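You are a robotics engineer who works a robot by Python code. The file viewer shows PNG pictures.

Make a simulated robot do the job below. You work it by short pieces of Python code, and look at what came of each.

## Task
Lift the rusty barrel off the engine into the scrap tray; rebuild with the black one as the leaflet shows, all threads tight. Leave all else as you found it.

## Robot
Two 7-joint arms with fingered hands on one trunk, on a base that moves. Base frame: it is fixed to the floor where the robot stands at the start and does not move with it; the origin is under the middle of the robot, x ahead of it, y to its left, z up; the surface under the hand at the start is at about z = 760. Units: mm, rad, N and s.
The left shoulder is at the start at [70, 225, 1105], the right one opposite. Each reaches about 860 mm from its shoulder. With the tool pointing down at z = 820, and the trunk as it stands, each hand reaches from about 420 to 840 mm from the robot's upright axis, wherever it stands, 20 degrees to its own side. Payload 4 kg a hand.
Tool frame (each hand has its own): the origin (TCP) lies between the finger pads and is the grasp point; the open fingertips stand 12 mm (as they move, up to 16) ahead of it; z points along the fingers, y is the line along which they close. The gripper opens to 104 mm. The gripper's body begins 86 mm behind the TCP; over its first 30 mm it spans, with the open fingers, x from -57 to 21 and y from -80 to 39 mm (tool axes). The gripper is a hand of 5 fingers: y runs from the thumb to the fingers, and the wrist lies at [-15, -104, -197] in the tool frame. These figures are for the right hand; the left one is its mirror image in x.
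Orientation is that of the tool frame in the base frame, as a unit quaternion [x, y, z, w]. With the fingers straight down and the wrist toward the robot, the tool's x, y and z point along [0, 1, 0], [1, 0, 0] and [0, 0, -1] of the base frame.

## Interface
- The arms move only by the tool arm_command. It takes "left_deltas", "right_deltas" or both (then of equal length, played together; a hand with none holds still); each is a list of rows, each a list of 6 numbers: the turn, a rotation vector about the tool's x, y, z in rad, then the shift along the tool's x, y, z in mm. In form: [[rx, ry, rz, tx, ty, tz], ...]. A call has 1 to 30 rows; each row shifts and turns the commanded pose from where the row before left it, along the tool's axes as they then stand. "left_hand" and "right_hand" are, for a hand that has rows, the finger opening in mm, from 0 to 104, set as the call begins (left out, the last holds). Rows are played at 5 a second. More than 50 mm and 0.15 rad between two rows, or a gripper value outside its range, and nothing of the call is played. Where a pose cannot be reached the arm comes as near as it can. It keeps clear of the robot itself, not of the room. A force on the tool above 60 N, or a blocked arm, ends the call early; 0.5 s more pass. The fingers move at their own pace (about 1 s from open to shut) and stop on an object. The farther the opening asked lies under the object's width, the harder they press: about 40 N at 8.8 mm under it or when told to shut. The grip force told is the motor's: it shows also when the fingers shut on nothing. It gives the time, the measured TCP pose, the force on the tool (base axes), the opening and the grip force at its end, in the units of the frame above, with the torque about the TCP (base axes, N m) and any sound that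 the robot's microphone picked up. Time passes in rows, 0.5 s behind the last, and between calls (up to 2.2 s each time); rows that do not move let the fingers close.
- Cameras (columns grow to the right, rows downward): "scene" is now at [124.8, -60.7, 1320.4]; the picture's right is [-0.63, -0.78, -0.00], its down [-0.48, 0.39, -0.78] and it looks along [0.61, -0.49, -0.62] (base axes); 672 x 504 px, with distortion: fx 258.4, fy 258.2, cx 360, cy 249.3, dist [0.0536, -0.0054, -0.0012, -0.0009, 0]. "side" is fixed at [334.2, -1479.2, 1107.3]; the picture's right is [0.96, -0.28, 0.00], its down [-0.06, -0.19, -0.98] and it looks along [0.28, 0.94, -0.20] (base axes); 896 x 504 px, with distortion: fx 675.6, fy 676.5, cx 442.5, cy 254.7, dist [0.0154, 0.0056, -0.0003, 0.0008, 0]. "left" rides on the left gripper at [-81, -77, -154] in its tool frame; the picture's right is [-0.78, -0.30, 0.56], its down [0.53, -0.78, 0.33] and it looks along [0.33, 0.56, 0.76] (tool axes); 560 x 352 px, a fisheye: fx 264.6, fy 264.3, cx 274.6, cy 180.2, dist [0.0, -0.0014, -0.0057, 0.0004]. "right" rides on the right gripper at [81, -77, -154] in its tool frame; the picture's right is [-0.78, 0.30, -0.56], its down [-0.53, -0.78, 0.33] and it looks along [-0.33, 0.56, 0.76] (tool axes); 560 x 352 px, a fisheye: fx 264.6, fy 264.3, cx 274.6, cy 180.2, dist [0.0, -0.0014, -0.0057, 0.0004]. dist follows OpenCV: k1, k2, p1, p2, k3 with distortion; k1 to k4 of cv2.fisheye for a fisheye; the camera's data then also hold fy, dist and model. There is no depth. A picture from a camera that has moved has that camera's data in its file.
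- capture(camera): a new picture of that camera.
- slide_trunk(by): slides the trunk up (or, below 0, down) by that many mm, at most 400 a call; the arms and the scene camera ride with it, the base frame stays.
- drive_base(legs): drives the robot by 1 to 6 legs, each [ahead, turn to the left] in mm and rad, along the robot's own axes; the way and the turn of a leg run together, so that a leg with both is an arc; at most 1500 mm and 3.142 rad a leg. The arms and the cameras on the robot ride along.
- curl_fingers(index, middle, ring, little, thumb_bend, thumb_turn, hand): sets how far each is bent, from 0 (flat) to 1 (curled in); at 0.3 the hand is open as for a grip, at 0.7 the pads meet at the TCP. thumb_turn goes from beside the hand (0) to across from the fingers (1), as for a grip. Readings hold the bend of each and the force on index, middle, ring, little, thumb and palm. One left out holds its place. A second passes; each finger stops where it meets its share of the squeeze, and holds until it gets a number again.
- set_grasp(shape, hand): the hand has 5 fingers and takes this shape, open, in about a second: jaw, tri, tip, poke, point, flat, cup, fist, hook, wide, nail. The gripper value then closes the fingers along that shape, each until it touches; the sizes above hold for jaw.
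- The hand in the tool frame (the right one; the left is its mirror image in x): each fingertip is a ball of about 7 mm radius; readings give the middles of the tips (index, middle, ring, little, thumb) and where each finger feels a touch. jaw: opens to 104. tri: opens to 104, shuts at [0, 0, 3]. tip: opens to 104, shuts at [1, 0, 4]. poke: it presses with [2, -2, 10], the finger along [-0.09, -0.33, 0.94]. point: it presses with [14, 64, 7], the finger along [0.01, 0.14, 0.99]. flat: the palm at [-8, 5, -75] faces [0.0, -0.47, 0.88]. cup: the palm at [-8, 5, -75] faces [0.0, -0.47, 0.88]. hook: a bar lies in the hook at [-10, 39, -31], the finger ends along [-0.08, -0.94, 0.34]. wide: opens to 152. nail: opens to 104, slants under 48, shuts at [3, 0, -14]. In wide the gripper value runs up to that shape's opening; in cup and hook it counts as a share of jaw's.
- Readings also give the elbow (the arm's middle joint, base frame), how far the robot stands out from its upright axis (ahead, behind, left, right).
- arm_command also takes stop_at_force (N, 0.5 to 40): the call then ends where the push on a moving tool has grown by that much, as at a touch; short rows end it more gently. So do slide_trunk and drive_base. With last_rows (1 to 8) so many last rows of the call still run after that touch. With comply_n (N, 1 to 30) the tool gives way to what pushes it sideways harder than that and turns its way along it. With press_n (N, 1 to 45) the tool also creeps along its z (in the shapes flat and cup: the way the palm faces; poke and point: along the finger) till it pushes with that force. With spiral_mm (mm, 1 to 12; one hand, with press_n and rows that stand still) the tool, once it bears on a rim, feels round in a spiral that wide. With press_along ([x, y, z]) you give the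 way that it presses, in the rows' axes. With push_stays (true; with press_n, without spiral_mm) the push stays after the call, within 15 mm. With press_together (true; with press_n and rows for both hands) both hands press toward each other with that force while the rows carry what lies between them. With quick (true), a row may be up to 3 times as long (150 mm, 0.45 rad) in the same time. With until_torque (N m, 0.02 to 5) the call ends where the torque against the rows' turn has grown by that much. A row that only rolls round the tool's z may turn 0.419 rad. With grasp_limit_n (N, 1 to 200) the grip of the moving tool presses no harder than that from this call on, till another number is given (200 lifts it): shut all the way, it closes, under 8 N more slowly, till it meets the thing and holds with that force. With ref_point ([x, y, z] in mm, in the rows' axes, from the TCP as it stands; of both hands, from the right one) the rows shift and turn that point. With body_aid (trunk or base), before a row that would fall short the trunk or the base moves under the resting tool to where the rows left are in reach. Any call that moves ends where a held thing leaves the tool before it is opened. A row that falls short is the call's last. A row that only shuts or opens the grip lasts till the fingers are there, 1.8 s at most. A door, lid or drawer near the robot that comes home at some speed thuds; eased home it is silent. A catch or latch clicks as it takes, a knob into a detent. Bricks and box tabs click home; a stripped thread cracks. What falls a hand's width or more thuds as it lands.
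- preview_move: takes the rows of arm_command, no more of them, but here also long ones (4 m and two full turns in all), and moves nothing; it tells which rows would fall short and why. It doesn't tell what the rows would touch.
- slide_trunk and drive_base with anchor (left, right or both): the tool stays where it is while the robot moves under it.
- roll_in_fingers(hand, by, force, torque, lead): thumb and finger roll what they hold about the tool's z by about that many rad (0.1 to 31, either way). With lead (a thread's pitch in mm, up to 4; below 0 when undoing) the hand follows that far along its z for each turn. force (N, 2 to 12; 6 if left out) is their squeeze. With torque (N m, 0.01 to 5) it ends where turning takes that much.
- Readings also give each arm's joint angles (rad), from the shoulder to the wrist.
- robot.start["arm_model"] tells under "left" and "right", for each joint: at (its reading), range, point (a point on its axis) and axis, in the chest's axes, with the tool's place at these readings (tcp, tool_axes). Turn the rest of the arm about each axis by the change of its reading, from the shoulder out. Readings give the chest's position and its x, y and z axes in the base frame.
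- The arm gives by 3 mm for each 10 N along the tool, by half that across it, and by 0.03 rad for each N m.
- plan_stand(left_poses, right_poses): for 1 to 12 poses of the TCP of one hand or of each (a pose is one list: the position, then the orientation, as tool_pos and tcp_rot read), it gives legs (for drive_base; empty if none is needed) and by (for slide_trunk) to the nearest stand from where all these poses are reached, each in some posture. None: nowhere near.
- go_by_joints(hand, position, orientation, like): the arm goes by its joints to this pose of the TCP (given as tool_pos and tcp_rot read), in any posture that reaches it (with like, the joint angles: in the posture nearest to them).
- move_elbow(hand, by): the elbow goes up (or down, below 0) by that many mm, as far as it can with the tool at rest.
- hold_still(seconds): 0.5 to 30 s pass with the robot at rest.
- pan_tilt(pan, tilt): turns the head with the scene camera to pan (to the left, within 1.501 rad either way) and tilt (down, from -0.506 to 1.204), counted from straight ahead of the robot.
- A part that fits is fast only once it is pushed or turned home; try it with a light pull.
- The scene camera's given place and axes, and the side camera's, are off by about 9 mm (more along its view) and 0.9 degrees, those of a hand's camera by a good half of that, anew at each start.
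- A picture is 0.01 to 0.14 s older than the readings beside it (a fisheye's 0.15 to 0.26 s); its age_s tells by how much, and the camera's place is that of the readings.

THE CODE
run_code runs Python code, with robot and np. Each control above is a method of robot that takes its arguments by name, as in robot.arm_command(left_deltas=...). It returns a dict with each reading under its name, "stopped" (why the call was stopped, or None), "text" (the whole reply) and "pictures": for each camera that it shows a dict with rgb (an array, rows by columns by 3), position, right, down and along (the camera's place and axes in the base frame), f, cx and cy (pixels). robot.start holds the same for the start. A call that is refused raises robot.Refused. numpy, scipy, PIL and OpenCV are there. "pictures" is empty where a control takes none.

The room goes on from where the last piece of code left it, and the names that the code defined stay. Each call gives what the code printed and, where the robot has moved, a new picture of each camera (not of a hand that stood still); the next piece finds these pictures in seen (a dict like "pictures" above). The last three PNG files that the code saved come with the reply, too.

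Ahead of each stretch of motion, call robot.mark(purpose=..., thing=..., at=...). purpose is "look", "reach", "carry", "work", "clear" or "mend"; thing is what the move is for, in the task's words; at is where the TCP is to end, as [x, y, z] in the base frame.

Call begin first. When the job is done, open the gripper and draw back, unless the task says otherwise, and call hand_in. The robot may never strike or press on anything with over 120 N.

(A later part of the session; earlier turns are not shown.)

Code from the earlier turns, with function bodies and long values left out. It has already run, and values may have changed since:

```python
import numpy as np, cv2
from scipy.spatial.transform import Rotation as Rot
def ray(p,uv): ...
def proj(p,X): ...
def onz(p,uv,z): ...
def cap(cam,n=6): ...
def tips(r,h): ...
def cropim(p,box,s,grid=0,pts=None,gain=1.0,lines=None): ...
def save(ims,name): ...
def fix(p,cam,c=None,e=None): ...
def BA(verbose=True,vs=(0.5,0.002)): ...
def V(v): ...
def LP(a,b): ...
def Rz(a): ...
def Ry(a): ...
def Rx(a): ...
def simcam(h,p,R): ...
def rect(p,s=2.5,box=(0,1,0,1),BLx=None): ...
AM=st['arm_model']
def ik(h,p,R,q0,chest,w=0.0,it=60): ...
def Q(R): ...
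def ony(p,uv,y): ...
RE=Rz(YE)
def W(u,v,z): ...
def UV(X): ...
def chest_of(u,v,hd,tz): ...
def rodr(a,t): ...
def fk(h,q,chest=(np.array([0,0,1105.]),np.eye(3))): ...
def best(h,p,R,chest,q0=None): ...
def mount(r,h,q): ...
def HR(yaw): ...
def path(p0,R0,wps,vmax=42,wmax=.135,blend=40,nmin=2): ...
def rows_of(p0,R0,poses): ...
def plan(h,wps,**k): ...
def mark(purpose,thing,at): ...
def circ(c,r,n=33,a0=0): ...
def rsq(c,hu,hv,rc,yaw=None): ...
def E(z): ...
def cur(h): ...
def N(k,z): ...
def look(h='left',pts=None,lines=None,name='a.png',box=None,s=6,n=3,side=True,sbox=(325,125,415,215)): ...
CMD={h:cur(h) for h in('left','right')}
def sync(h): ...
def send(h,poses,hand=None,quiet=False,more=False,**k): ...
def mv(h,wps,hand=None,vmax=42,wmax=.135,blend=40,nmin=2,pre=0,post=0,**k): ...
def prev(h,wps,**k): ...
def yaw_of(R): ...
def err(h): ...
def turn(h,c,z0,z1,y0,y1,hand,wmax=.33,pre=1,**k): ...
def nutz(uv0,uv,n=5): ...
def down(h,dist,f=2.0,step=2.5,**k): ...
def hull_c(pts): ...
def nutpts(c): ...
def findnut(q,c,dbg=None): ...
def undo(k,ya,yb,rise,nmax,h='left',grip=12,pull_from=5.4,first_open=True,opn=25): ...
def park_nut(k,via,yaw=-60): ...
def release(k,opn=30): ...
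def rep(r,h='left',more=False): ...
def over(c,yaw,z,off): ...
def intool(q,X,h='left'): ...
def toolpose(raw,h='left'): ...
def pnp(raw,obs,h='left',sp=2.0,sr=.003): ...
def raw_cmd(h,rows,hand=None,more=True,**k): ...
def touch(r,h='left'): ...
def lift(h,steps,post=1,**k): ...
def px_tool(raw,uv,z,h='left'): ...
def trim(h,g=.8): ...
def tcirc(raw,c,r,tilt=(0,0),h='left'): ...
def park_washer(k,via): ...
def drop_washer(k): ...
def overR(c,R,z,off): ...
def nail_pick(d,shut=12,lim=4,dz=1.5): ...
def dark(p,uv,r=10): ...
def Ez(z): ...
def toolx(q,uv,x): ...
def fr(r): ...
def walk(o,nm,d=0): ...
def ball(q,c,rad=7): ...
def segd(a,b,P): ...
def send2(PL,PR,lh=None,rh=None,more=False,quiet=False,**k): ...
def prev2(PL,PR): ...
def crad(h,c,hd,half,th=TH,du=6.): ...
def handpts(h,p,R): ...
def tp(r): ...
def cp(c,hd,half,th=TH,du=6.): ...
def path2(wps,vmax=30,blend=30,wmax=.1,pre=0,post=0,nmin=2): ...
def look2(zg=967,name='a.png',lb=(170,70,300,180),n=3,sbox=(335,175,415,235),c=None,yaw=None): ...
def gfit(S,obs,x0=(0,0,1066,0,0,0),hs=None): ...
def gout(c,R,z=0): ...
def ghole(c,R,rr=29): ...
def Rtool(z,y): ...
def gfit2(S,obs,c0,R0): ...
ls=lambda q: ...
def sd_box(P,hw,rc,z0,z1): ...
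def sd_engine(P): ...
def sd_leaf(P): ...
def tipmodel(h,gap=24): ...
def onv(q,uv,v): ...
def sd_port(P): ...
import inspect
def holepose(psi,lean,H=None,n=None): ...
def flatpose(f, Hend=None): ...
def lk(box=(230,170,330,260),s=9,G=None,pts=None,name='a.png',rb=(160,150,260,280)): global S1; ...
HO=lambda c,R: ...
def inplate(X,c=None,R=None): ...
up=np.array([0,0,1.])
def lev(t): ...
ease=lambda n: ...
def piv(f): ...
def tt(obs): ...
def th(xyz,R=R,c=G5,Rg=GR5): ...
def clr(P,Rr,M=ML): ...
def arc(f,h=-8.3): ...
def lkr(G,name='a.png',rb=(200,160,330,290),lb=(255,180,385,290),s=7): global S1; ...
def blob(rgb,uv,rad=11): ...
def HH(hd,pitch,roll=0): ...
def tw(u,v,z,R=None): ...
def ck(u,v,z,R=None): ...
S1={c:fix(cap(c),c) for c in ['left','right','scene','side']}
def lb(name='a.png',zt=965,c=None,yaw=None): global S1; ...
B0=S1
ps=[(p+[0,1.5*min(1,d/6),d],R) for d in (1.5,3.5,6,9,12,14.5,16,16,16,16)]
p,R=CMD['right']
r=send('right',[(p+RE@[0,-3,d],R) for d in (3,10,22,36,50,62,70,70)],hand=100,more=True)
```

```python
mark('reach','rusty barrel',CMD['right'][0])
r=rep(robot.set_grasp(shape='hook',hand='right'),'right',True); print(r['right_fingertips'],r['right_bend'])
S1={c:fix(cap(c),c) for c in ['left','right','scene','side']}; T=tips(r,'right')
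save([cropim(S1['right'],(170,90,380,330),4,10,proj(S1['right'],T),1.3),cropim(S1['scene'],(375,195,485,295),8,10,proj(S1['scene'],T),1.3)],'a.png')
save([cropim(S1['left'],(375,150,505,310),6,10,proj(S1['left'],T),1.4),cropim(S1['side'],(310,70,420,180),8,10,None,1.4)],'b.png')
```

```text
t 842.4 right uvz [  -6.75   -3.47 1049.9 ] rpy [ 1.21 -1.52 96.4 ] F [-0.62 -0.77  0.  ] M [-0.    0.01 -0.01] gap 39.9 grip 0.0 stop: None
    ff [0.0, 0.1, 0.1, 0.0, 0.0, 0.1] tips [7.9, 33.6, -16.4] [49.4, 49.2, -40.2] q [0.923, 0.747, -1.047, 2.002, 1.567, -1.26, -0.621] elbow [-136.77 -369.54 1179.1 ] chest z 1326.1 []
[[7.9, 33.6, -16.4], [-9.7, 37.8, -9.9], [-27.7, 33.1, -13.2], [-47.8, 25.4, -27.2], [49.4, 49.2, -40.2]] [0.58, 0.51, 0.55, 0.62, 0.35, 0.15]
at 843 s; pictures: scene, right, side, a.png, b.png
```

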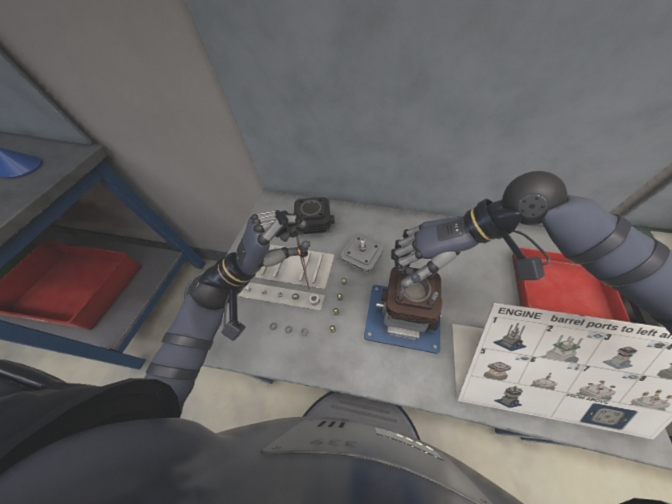

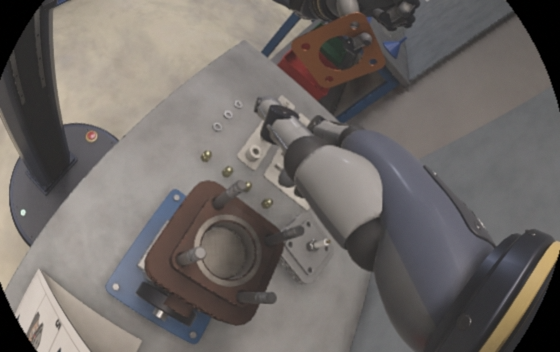

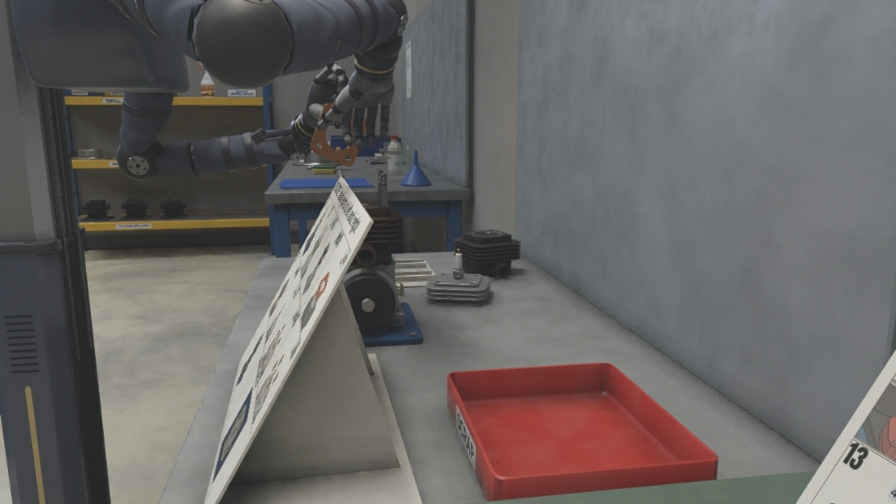

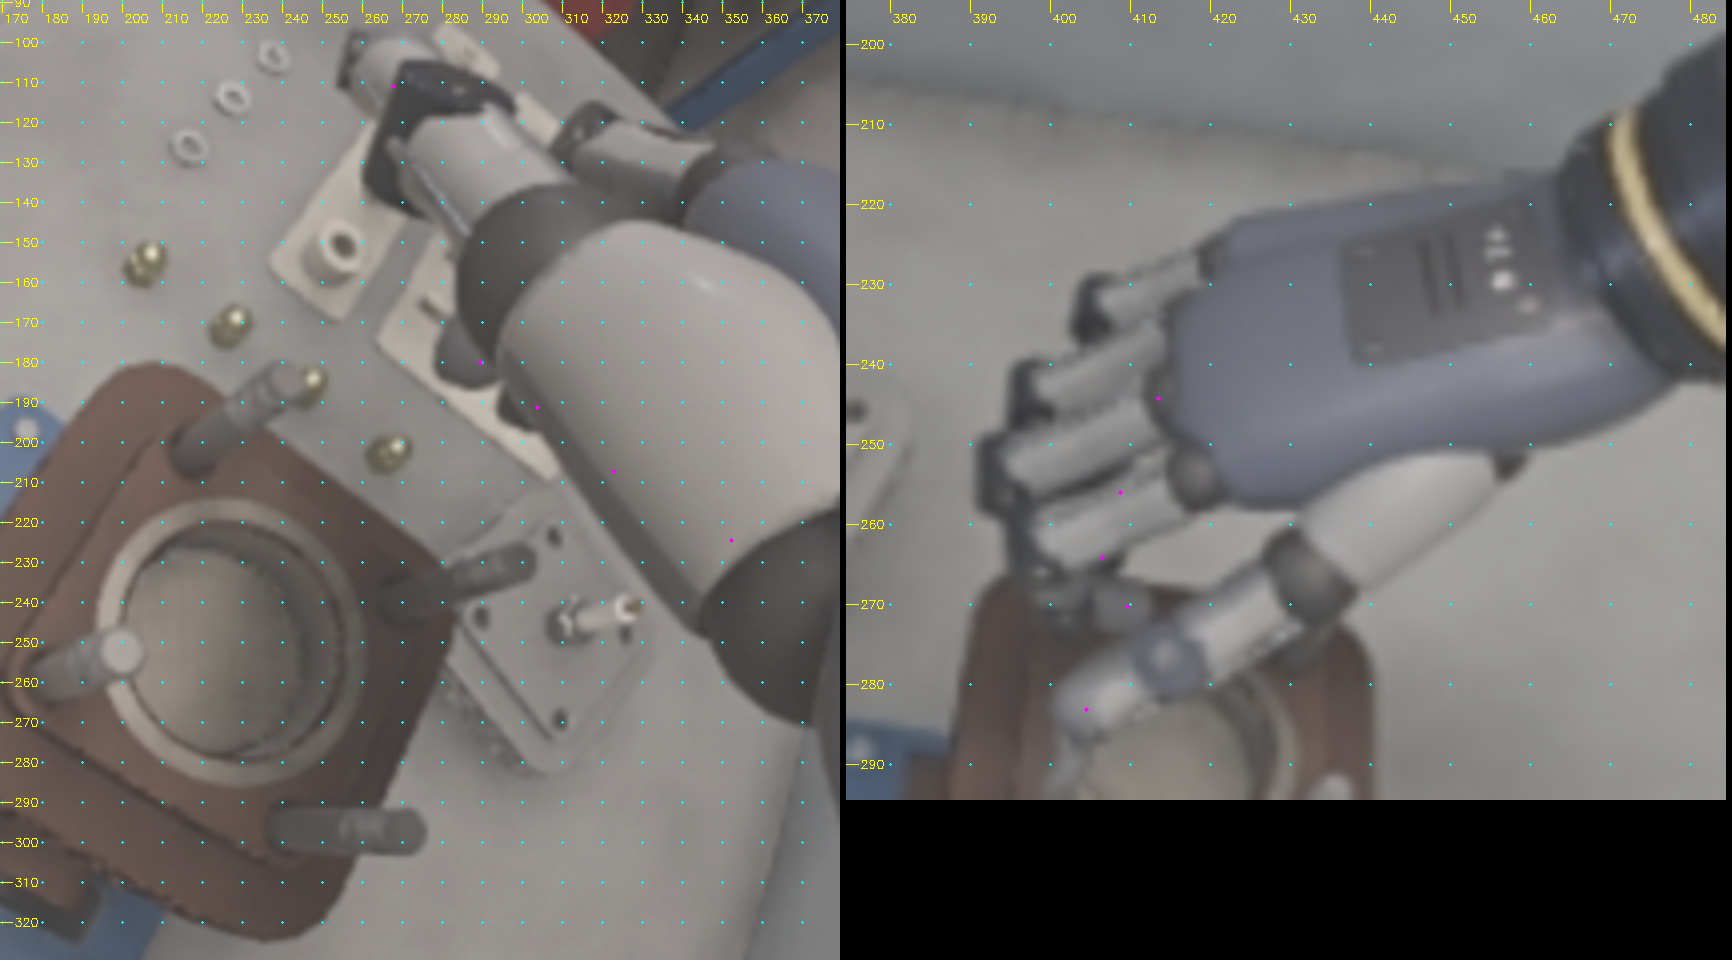

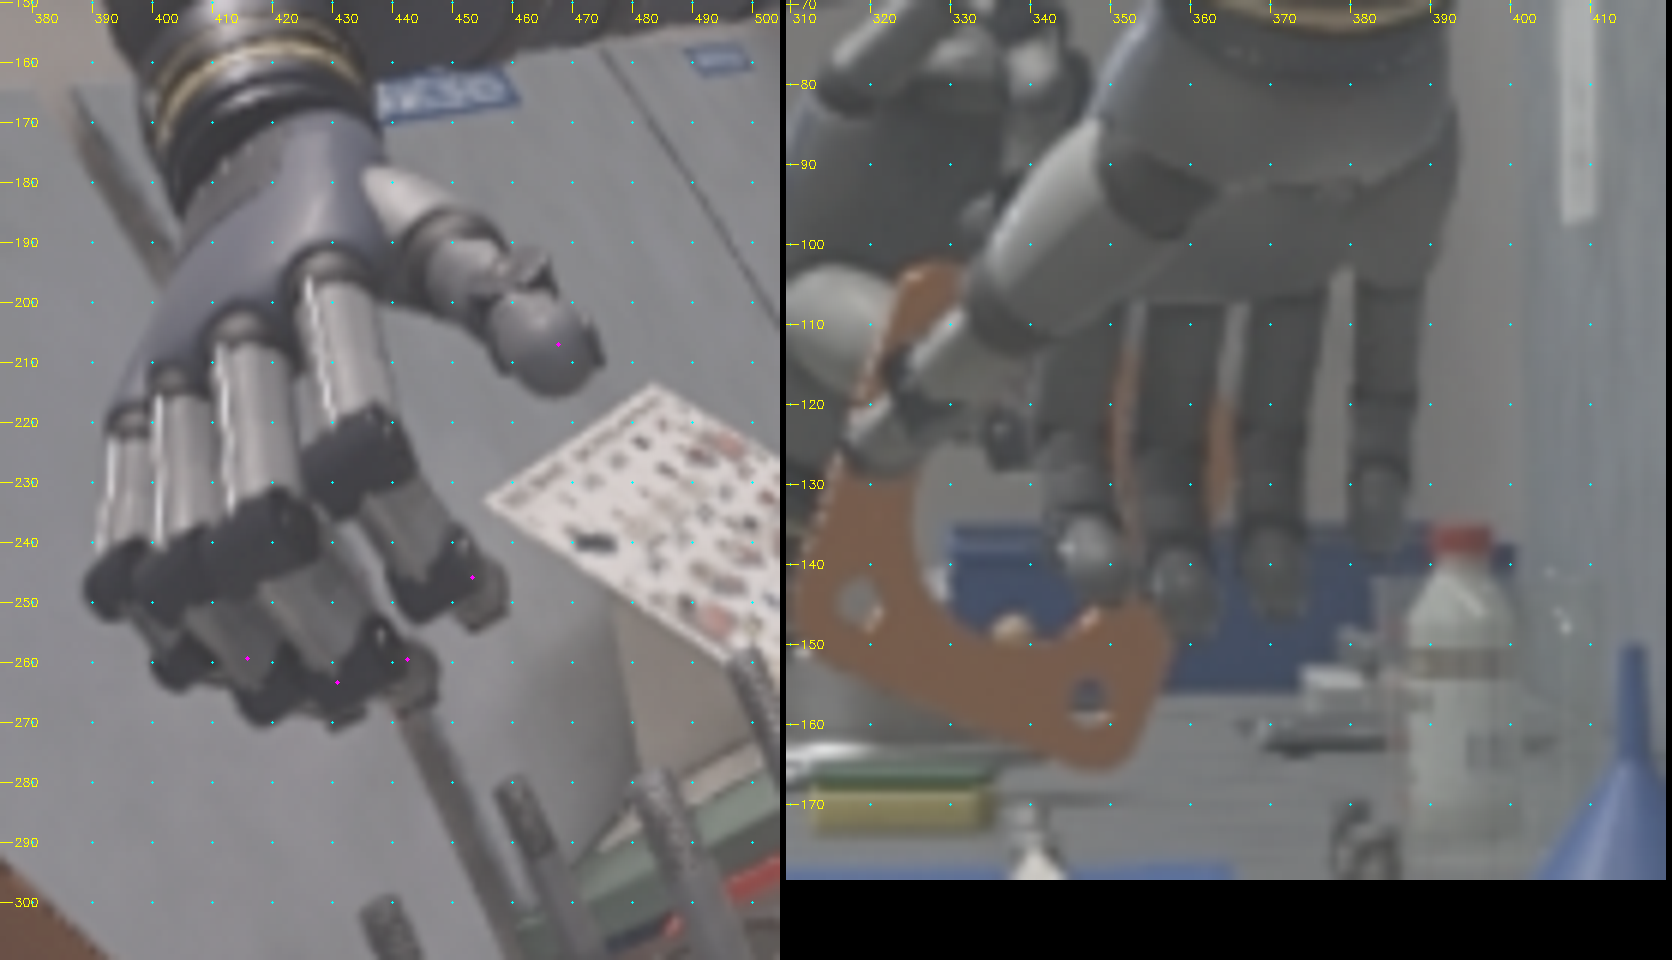

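```python
def hookpose(h,c,zb,az,al=50,rad=51,tip=None):
    d=RE@np.array([np.cos(np.radians(az)),np.sin(np.radians(az)),0]); a=np.radians(al)
    y=np.cos(a)*d-np.sin(a)*up; z=-np.sin(a)*d-np.cos(a)*up; R=np.c_[np.cross(y,z),y,z]
    t=np.array([-10 if h=='right' else 10,33.5,-14.5]) if tip is None else np.array(tip,float)*[1 if h=='right' else -1,1,1]
    return W(c[0],c[1],zb+27)+rad*d-R@t,R
def armclr(h,q,ch):
    P,R,pts,_=fk(h,q,ch); L=np.vstack([pts[1]+(pts[3]-pts[1])*t for t in np.linspace(0,1,5)]+[pts[3]+(pts[5]-pts[3])*t for t in np.linspace(0,1,8)])
    cam=P+R@np.array([81 if h=='right' else -81,-77,-154])
    return min((sd_leaf(L)-45).min(),(sd_leaf(cam)-26).min()),pts
def evalpair(c,zb,azL,base,al=50,show=True):
    ch=chest_of(*base); o=[]
    for h,az in (('left',azL),('right',azL+180)):
        p,R=hookpose(h,c,zb,az,al); s=1 if h=='right' else -1; bb=(-1,None,None)
        for q0 in ([.5,.7,-1.,1.5,1.3,-1.2,0],[.8,.5,-1.,1.5,1.3,-1.0,-1.5],[.8,.5,-1.,1.5,1.3,-1.0,1.2]):
            b=best(h,p,R,ch,q0)
            if b[0]>bb[0] and b[1][5]<0: bb=b
        o.append((bb[0],bb[1],armclr(h,bb[1],ch)[0] if bb[0]>-1 else 0))
    if show: print(c,zb,'azL',azL,base,' | '.join('%.2f clr %.0f %s'%(m,cl,np.round(q,1) if q is not None else '') for m,q,cl in o))
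    return o
b0=(-408.8,75.8,-.7,220)
for azL in (0,180,90):
    for zb in (878,1030):
        evalpair((0,0),zb,azL,(b0[0],b0[1],b0[2],220 if zb<900 else 320))
for hd in (-30,-55):
    for zb in (878,1030): evalpair((0,0),zb,0,(b0[0],b0[1],hd,220 if zb<900 else 320))
```

```text
(0, 0) 878 azL 0 (-408.8, 75.8, -0.7, 220) 0.40 clr 118 [ 1.1  0.  -1.6  1.1  1.4 -1.5  1.1] | 0.39 clr 63 [ 1.   0.5 -1.7  2.1  0.7 -1.5 -1.5]
(0, 0) 1030 azL 0 (-408.8, 75.8, -0.7, 320) 0.43 clr 219 [ 1.2  0.  -1.6  1.2  1.5 -1.5  1.2] | 0.29 clr 191 [ 1.1  0.5 -1.6  2.2  0.8 -1.6 -1.5]
(0, 0) 878 azL 180 (-408.8, 75.8, -0.7, 220) 0.47 clr 138 [ 1.1  0.1 -1.8  1.8  0.8 -1.5 -1.3] | 0.71 clr 130 [ 1.3  0.4 -1.9  1.4  1.6 -1.3  1.1]
(0, 0) 1030 azL 180 (-408.8, 75.8, -0.7, 320) 0.45 clr 251 [ 1.2  0.1 -1.8  1.9  1.  -1.6 -1.2] | 0.69 clr 264 [ 1.5  0.4 -1.9  1.5  1.7 -1.3  1.1]
(0, 0) 878 azL 90 (-408.8, 75.8, -0.7, 220) 0.34 clr 222 [ 0.5  0.2 -1.   1.8  0.7 -1.7  2.7] | 0.48 clr 52 [ 0.5  0.7 -0.9  1.9  1.  -1.5  2.5]
(0, 0) 1030 azL 90 (-408.8, 75.8, -0.7, 320) 0.24 clr 307 [ 0.6  0.3 -1.   1.9  0.8 -1.8  2.8] | 0.40 clr 185 [ 0.6  0.7 -0.9  2.   1.1 -1.6  2.6]
(0, 0) 878 azL 0 (-408.8, 75.8, -30, 220) 0.79 clr 118 [ 1.3  0.7 -1.8  1.7  1.5 -1.2  1.5] | 0.44 clr 63 [ 0.9  0.  -1.6  1.8  0.7 -1.6 -2. ]
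(0, 0) 1030 azL 0 (-408.8, 75.8, -30, 320) 0.73 clr 219 [ 1.4  0.8 -1.8  1.8  1.6 -1.3  1.5] | 0.43 clr 191 [ 1.1  0.  -1.6  1.8  0.9 -1.6 -1.9]
(0, 0) 878 azL 0 (-408.8, 75.8, -55, 220) 0.50 clr 118 [ 0.5  1.4 -1.   2.   1.4 -1.2  1.6] | 0.06 clr 63 [ 0.7 -0.3 -1.6  1.5  0.6 -1.6 -2.4]
(0, 0) 1030 azL 0 (-408.8, 75.8, -55, 320) 0.41 clr 219 [ 0.5  1.4 -1.   2.1  1.5 -1.3  1.6] | 0.04 clr 191 [ 0.8 -0.4 -1.6  1.5  0.7 -1.6 -2.3]
at 843 s; pictures: none, as the robot has not moved
```

```python
st=robot.start['pictures']; print(st.keys())
save([cropim(st['scene'],(0,0,672,504),2,0,None,1.3)],'a.png')
save([cropim(S1['scene'],(0,0,672,504),2,0,None,1.3)],'b.png')
print(robot.start.get('stands out'),UV(np.zeros(3)))
print([k for k in robot.start.keys()])
```

```text
dict_keys(['scene', 'right', 'left', 'side'])
[682.0, 270.0, 308.0, 605.0] [-560.41  331.1     0.  ]
['stopped', 'text', 'time_s', 'left_tool_pos', 'left_tcp_rot', 'left_ft_force', 'left_moment', 'left_finger_gap', 'left_gripper_force', 'left_shape', 'left_bend', 'left_finger forces', 'left_fingertips', 'left_joint angles', 'left_elbow', 'right_tool_pos', 'right_tcp_rot', 'right_ft_force', 'right_moment', 'right_finger_gap', 'right_gripper_force', 'right_shape', 'right_bend', 'right_finger forces', 'right_fingertips', 'right_joint angles', 'right_elbow', 'trunk travel left (down, up)', 'robot x, y, heading', 'stands out', 'chest position', 'chest axes', 'head pan, tilt', 'pictures', 'arm_model']
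at 843 s; pictures: a.png, b.png
```

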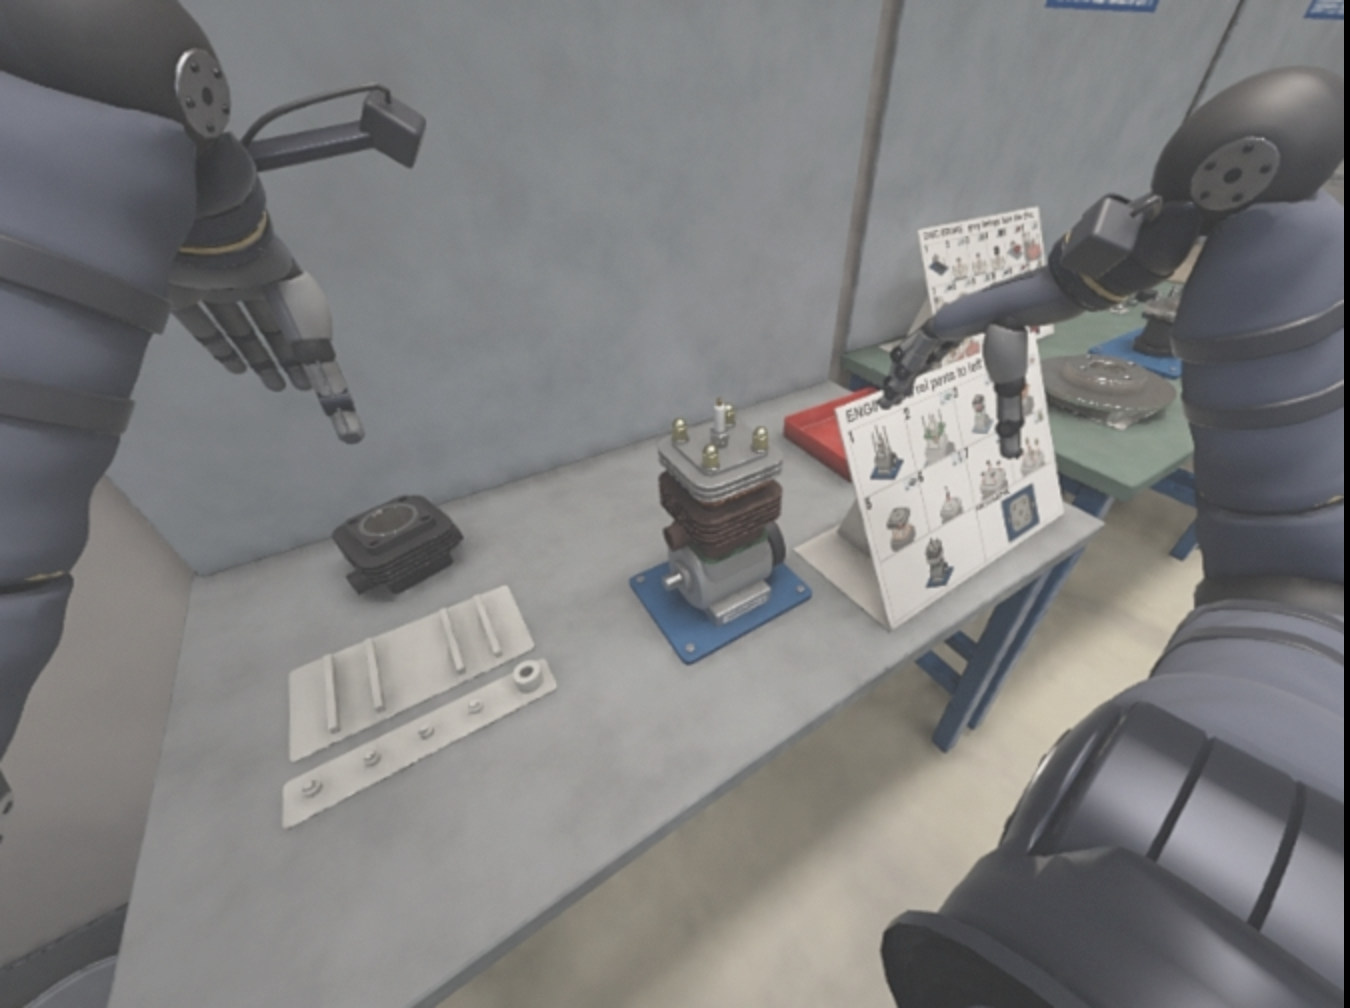

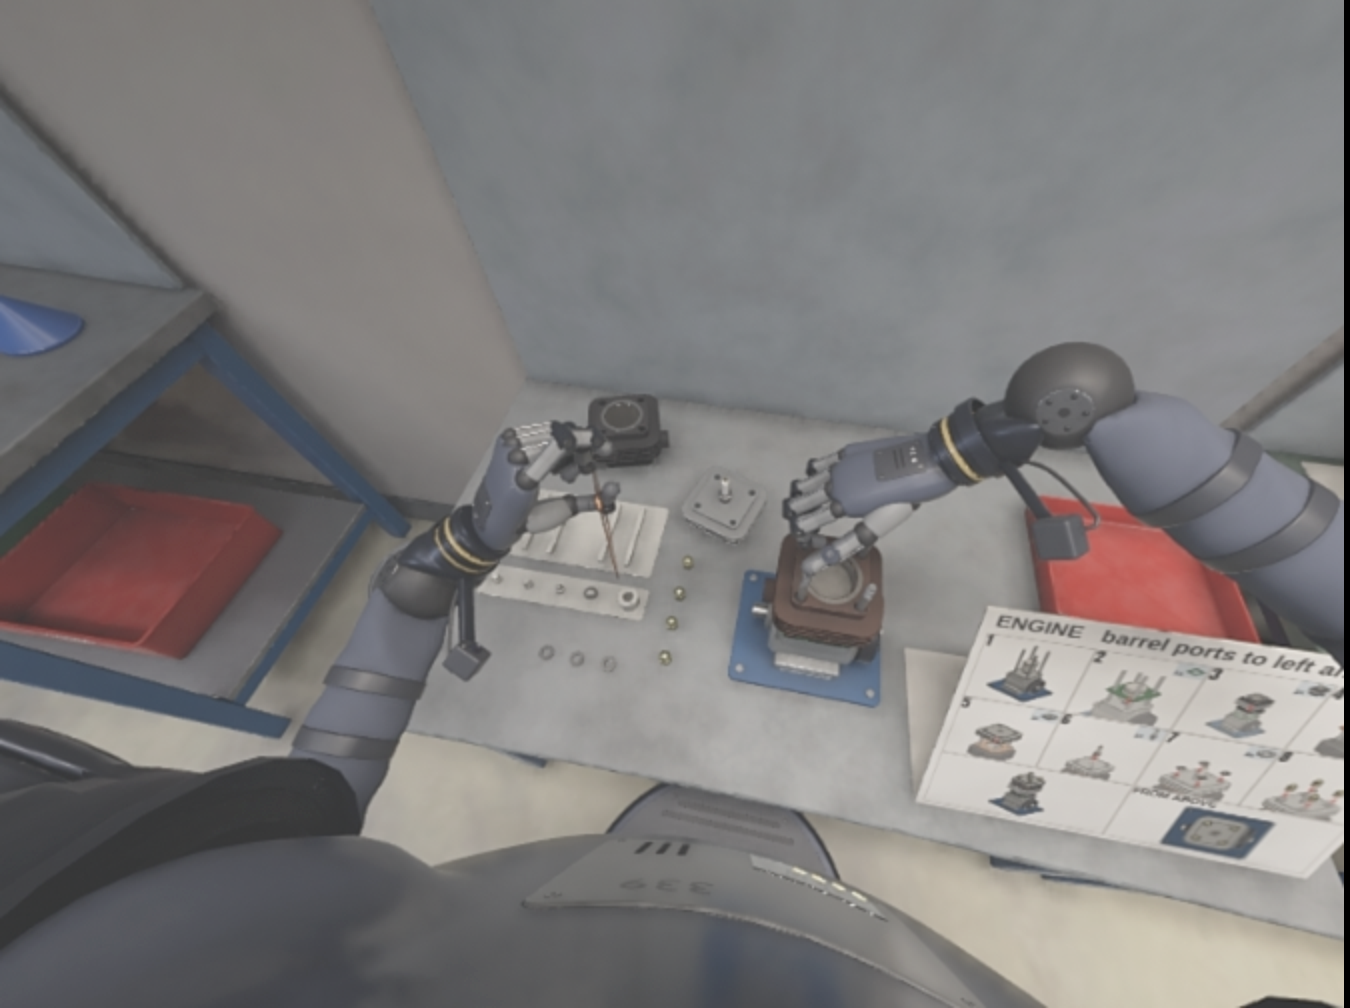

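```python
s0=fix(st['scene'],'scene') if False else None
P,R,pts,_=fk('left',np.zeros(7)+[0,0,0,.03,0,0,0]); print('arm',np.linalg.norm(pts[3]-pts[1]),np.linalg.norm(pts[5]-pts[3]),pts[:2],pts[5:])
print('legs',UV(onz(S1['scene'],(270,380),0)),UV(onz(S1['scene'],(497,430),0)))
import time; t0=time.time()
for base in [(-408,-250,-20,220),(-408,-350,-10,220),(-408,-420,0,220),(-370,-250,-25,200),(-370,-330,-15,200)]:
    for azL in (110,):
        evalpair((160,-450),764,azL,base)
print(time.time()-t0)
```

```text
arm 330.6400037100979 310.6870152967573 [[  69.8   155.3  1105.  ]
 [  69.82  225.3  1104.98]] [[ 79.22 225.12 464.44]
 [ 80.85 225.09 409.41]]
legs [-174.44  564.5     0.  ] [-178.88 -562.28    0.  ]
(160, -450) 764 azL 110 (-408, -250, -20, 220) 0.35 clr -32 [ 0.5 -0.1 -0.4  1.   0.3 -1.3  2.7] | -1.00 clr 0 
(160, -450) 764 azL 110 (-408, -350, -10, 220) 0.44 clr -28 [ 0.5  0.  -0.6  1.1  0.4 -1.3  2.6] | -1.00 clr 0 
(160, -450) 764 azL 110 (-408, -420, 0, 220) 0.48 clr -23 [ 0.6  0.1 -0.8  1.   0.6 -1.3  2.5] | 0.55 clr 78 [ 1.   0.1 -1.6  0.6  1.6 -1.1  1.7]
(160, -450) 764 azL 110 (-370, -250, -25, 200) 0.35 clr -39 [ 0.3 -0.1 -0.3  1.4  0.1 -1.5  2.7] | -1.00 clr 0 
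(160, -450) 764 azL 110 (-370, -330, -15, 200) 0.41 clr -42 [ 0.3  0.  -0.4  1.4  0.3 -1.5  2.6] | 0.43 clr 52 [ 1.1  0.  -1.6  0.6  1.5 -1.2  1.5]
2.7905189990997314
at 843 s; pictures: none, as the robot has not moved
```

```python
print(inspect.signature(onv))
sd=S1['side']
def onvv(p,uv,v):
    d=RE.T@ray(p,uv); o=UV(p['position']); return o+d*(v-o[1])/d[1]
for nm,uv,v in (('col front low',(103,500),30),('col front mid',(84,300),30),('col front top',(62,100),30),('col back',(10,480),30),('chest bottom front',(188,88),-30),('chest bottom back',(15,80),-30),('chest front',(178,20),-30)):
    print(nm,onvv(sd,uv,v))
save([cropim(sd,(0,0,300,504),2,20,None,1.4),cropim(S1['right'],(0,0,200,300),3,20,None,1.3)],'a.png')
ps=lambda p,R:[float(x) for x in np.r_[p,Rot.from_matrix(R).as_quat()]]
for al in (40,50):
  for azL in (196,16):
    L=[ps(*hookpose('left',(296,352),761+dz,azL,al,rad)) for dz,rad in ((0,51),(0,72),(120,51))]; Rr=[ps(*hookpose('right',(296,352),761+dz,azL+180,al,rad)) for dz,rad in ((0,51),(0,72),(120,51))]
    print(al,azL,robot.plan_stand(left_poses=L,right_poses=Rr)['text'][:300])
```

```text
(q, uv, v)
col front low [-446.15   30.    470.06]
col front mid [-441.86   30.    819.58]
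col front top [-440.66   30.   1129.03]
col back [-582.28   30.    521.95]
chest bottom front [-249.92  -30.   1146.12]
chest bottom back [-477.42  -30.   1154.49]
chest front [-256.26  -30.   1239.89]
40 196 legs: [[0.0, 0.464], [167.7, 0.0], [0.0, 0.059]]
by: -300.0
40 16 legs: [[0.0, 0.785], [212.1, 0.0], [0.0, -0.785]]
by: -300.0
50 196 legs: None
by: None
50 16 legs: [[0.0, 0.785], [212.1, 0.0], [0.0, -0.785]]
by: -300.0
at 843 s; pictures: scene, side, a.png
```

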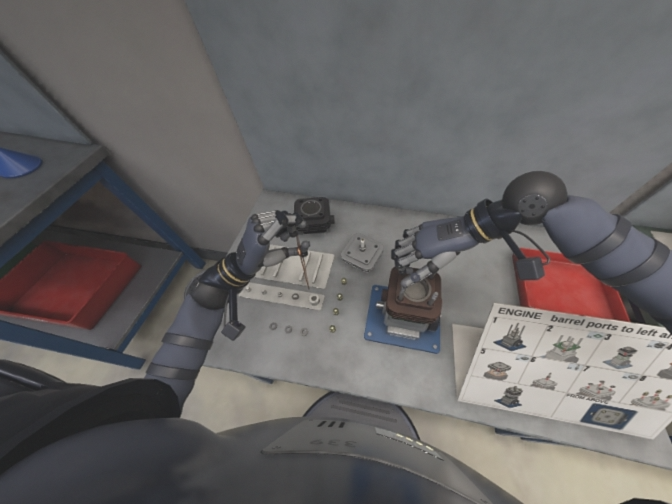

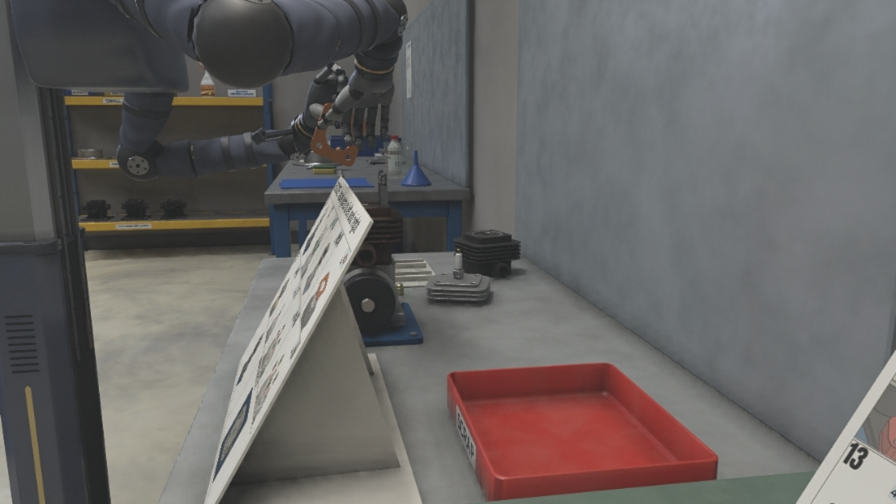

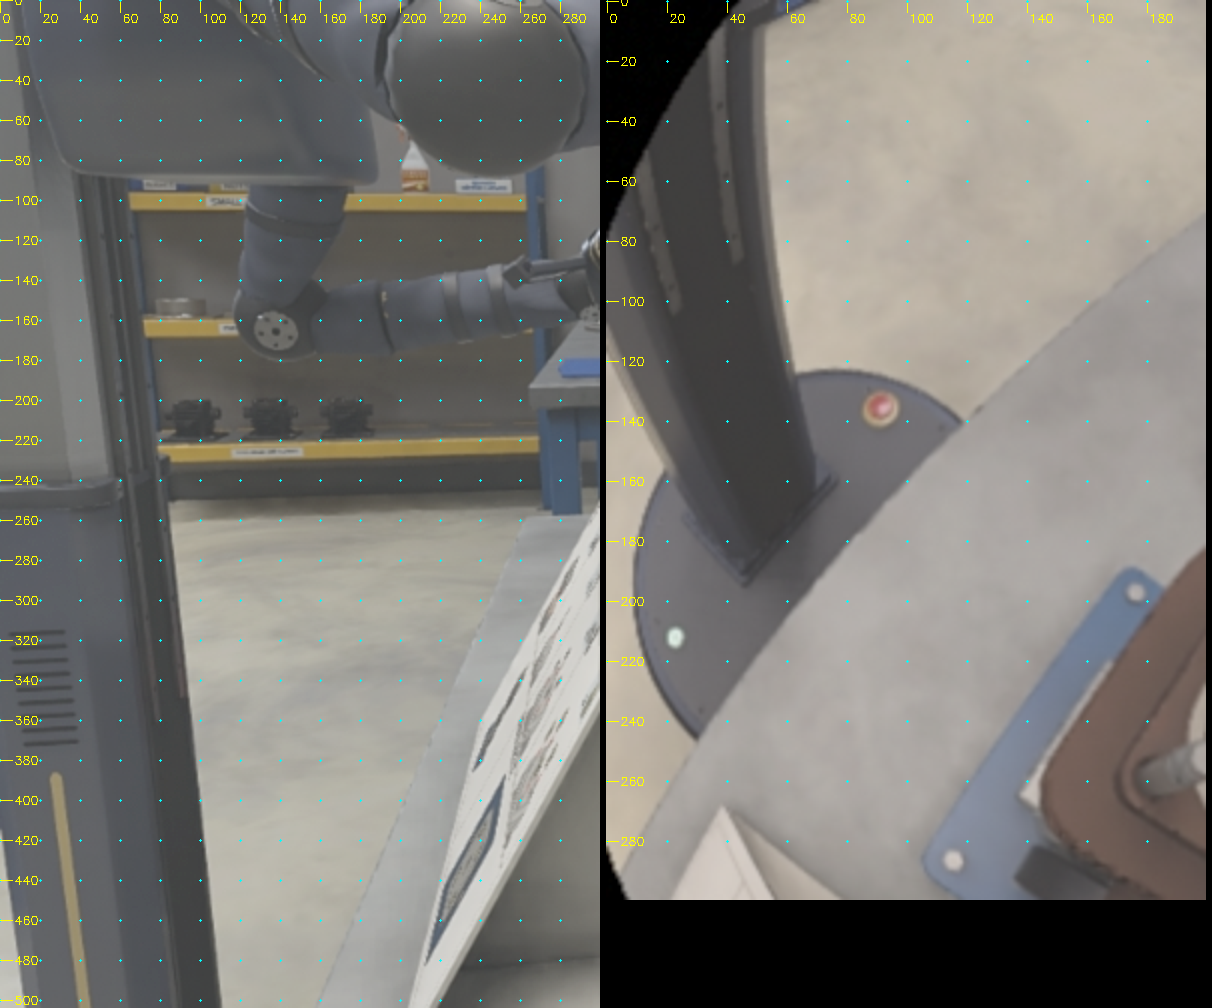

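```python
def best2(h,p,R,ch,q0,wc=1.):
    # best joint margin with a leaflet clearance and a raised elbow
    lo,hi=np.array(AM[h]['range']).T; q,e1,e2,_=ik(h,p,R,q0,ch,it=80)
    if e1>1 or e2>.01: return None
    def score(q):
        m=min((q-lo).min(),(hi-q).min()); c,pts=armclr(h,q,ch); return min(m/.35,c/45),m,c,pts
    bb=(score(q),q)
    for sg in (1,-1):
        qq=q.copy(); prev_=None
        for _ in range(14):
            P_,R_,pts,axs=fk(h,qq,ch); J=np.vstack([np.cross(axs,P_-pts).T/300,axs.T]); nv=np.linalg.svd(J)[2][-1]
            nv*=np.sign(nv@prev_) if prev_ is not None else sg; prev_=nv
            qq,e1,e2,_=ik(h,p,R,qq+.2*nv,ch,it=8)
            if e1>1 or e2>.01: break
            s=score(qq)
            if s[0]>bb[0][0]: bb=(s,qq.copy())
    return bb
def ev(c,zb,azL,base,q7=(1.5,-2),al=50,rad=51,tip=None):
    ch=chest_of(*base); out=[]
    for h,az,w in (('left',azL,q7[0]),('right',azL+180,q7[1])):
        p,R=hookpose(h,c,zb,az,al,rad,tip); b=best2(h,p,R,ch,[.8,.4,-1.2,1.3,1.2,-1.2,w])
        out.append('--' if b is None else 'm%.2f c%.0f %s ez%.0f'%(b[0][1],b[0][2],np.round(b[1],1),b[0][3][3][2]))
    print(c,zb,azL,base,' | '.join(out))
print('tray, left far')
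for base in [(-320,-200,-20,160),(-320,-280,-10,160),(-300,-280,0,160),(-340,-250,-25,160)]:
    ev((183,-464),764,52,base,(1.9,-2.4))
print('tray, left/right')
for base in [(-320,-200,-25,160),(-320,-280,-20,160),(-340,-250,-30,160)]:
    ev((165,-464),764,90,base,(2.5,2.4))
```

```text
tray, left far
(183, -464) 764 52 (-320, -200, -20, 160) m0.42 c112 [ 1.1  0.  -1.6  0.7  1.5 -1.1  1.9] ez1127 | --
(183, -464) 764 52 (-320, -280, -10, 160) m0.41 c88 [ 1.1  0.  -1.5  0.8  1.4 -1.2  1.9] ez1113 | --
(183, -464) 764 52 (-300, -280, 0, 160) m0.13 c79 [ 1.1 -0.3 -1.6  0.6  1.4 -1.2  1.7] ez1119 | m0.18 c91 [ 1.5  0.8 -2.4  1.8  1.2 -0.6 -2.8] ez1237
(183, -464) 764 52 (-340, -250, -25, 160) m0.72 c116 [ 1.1  0.3 -1.6  1.   1.5 -1.1  2. ] ez1129 | --
tray, left/right
(165, -464) 764 90 (-320, -200, -25, 160) m0.30 c37 [ 0.6  0.1 -0.8  1.3  0.6 -1.5  2.7] ez995 | m0.49 c58 [ 1.3  0.2 -2.1  1.   2.  -0.9  1.7] ez1183
(165, -464) 764 90 (-320, -280, -20, 160) m0.21 c42 [ 0.6  0.3 -1.   1.5  0.8 -1.4  2.8] ez1019 | m0.61 c79 [ 1.3  0.3 -2.   1.2  1.7 -0.9  2. ] ez1171
(165, -464) 764 90 (-340, -250, -30, 160) m0.21 c39 [ 0.6  0.4 -0.8  1.5  0.7 -1.4  2.8] ez1009 | m0.37 c47 [ 1.3 -0.  -2.1  0.7  2.  -1.   1.7] ez1169
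at 843 s; pictures: none, as the robot has not moved
```

```python
import inspect
from PIL import Image
for c in ['scene','side','left']:
    P=robot.capture(camera=c)['pictures'][c]
    im=Image.fromarray(P['rgb']); im=im.resize((im.width*2,im.height*2),Image.LANCZOS); im.save(f'now_{c}.png')
```

```text
at 843 s; pictures: now_scene.png, now_side.png, now_left.png
```

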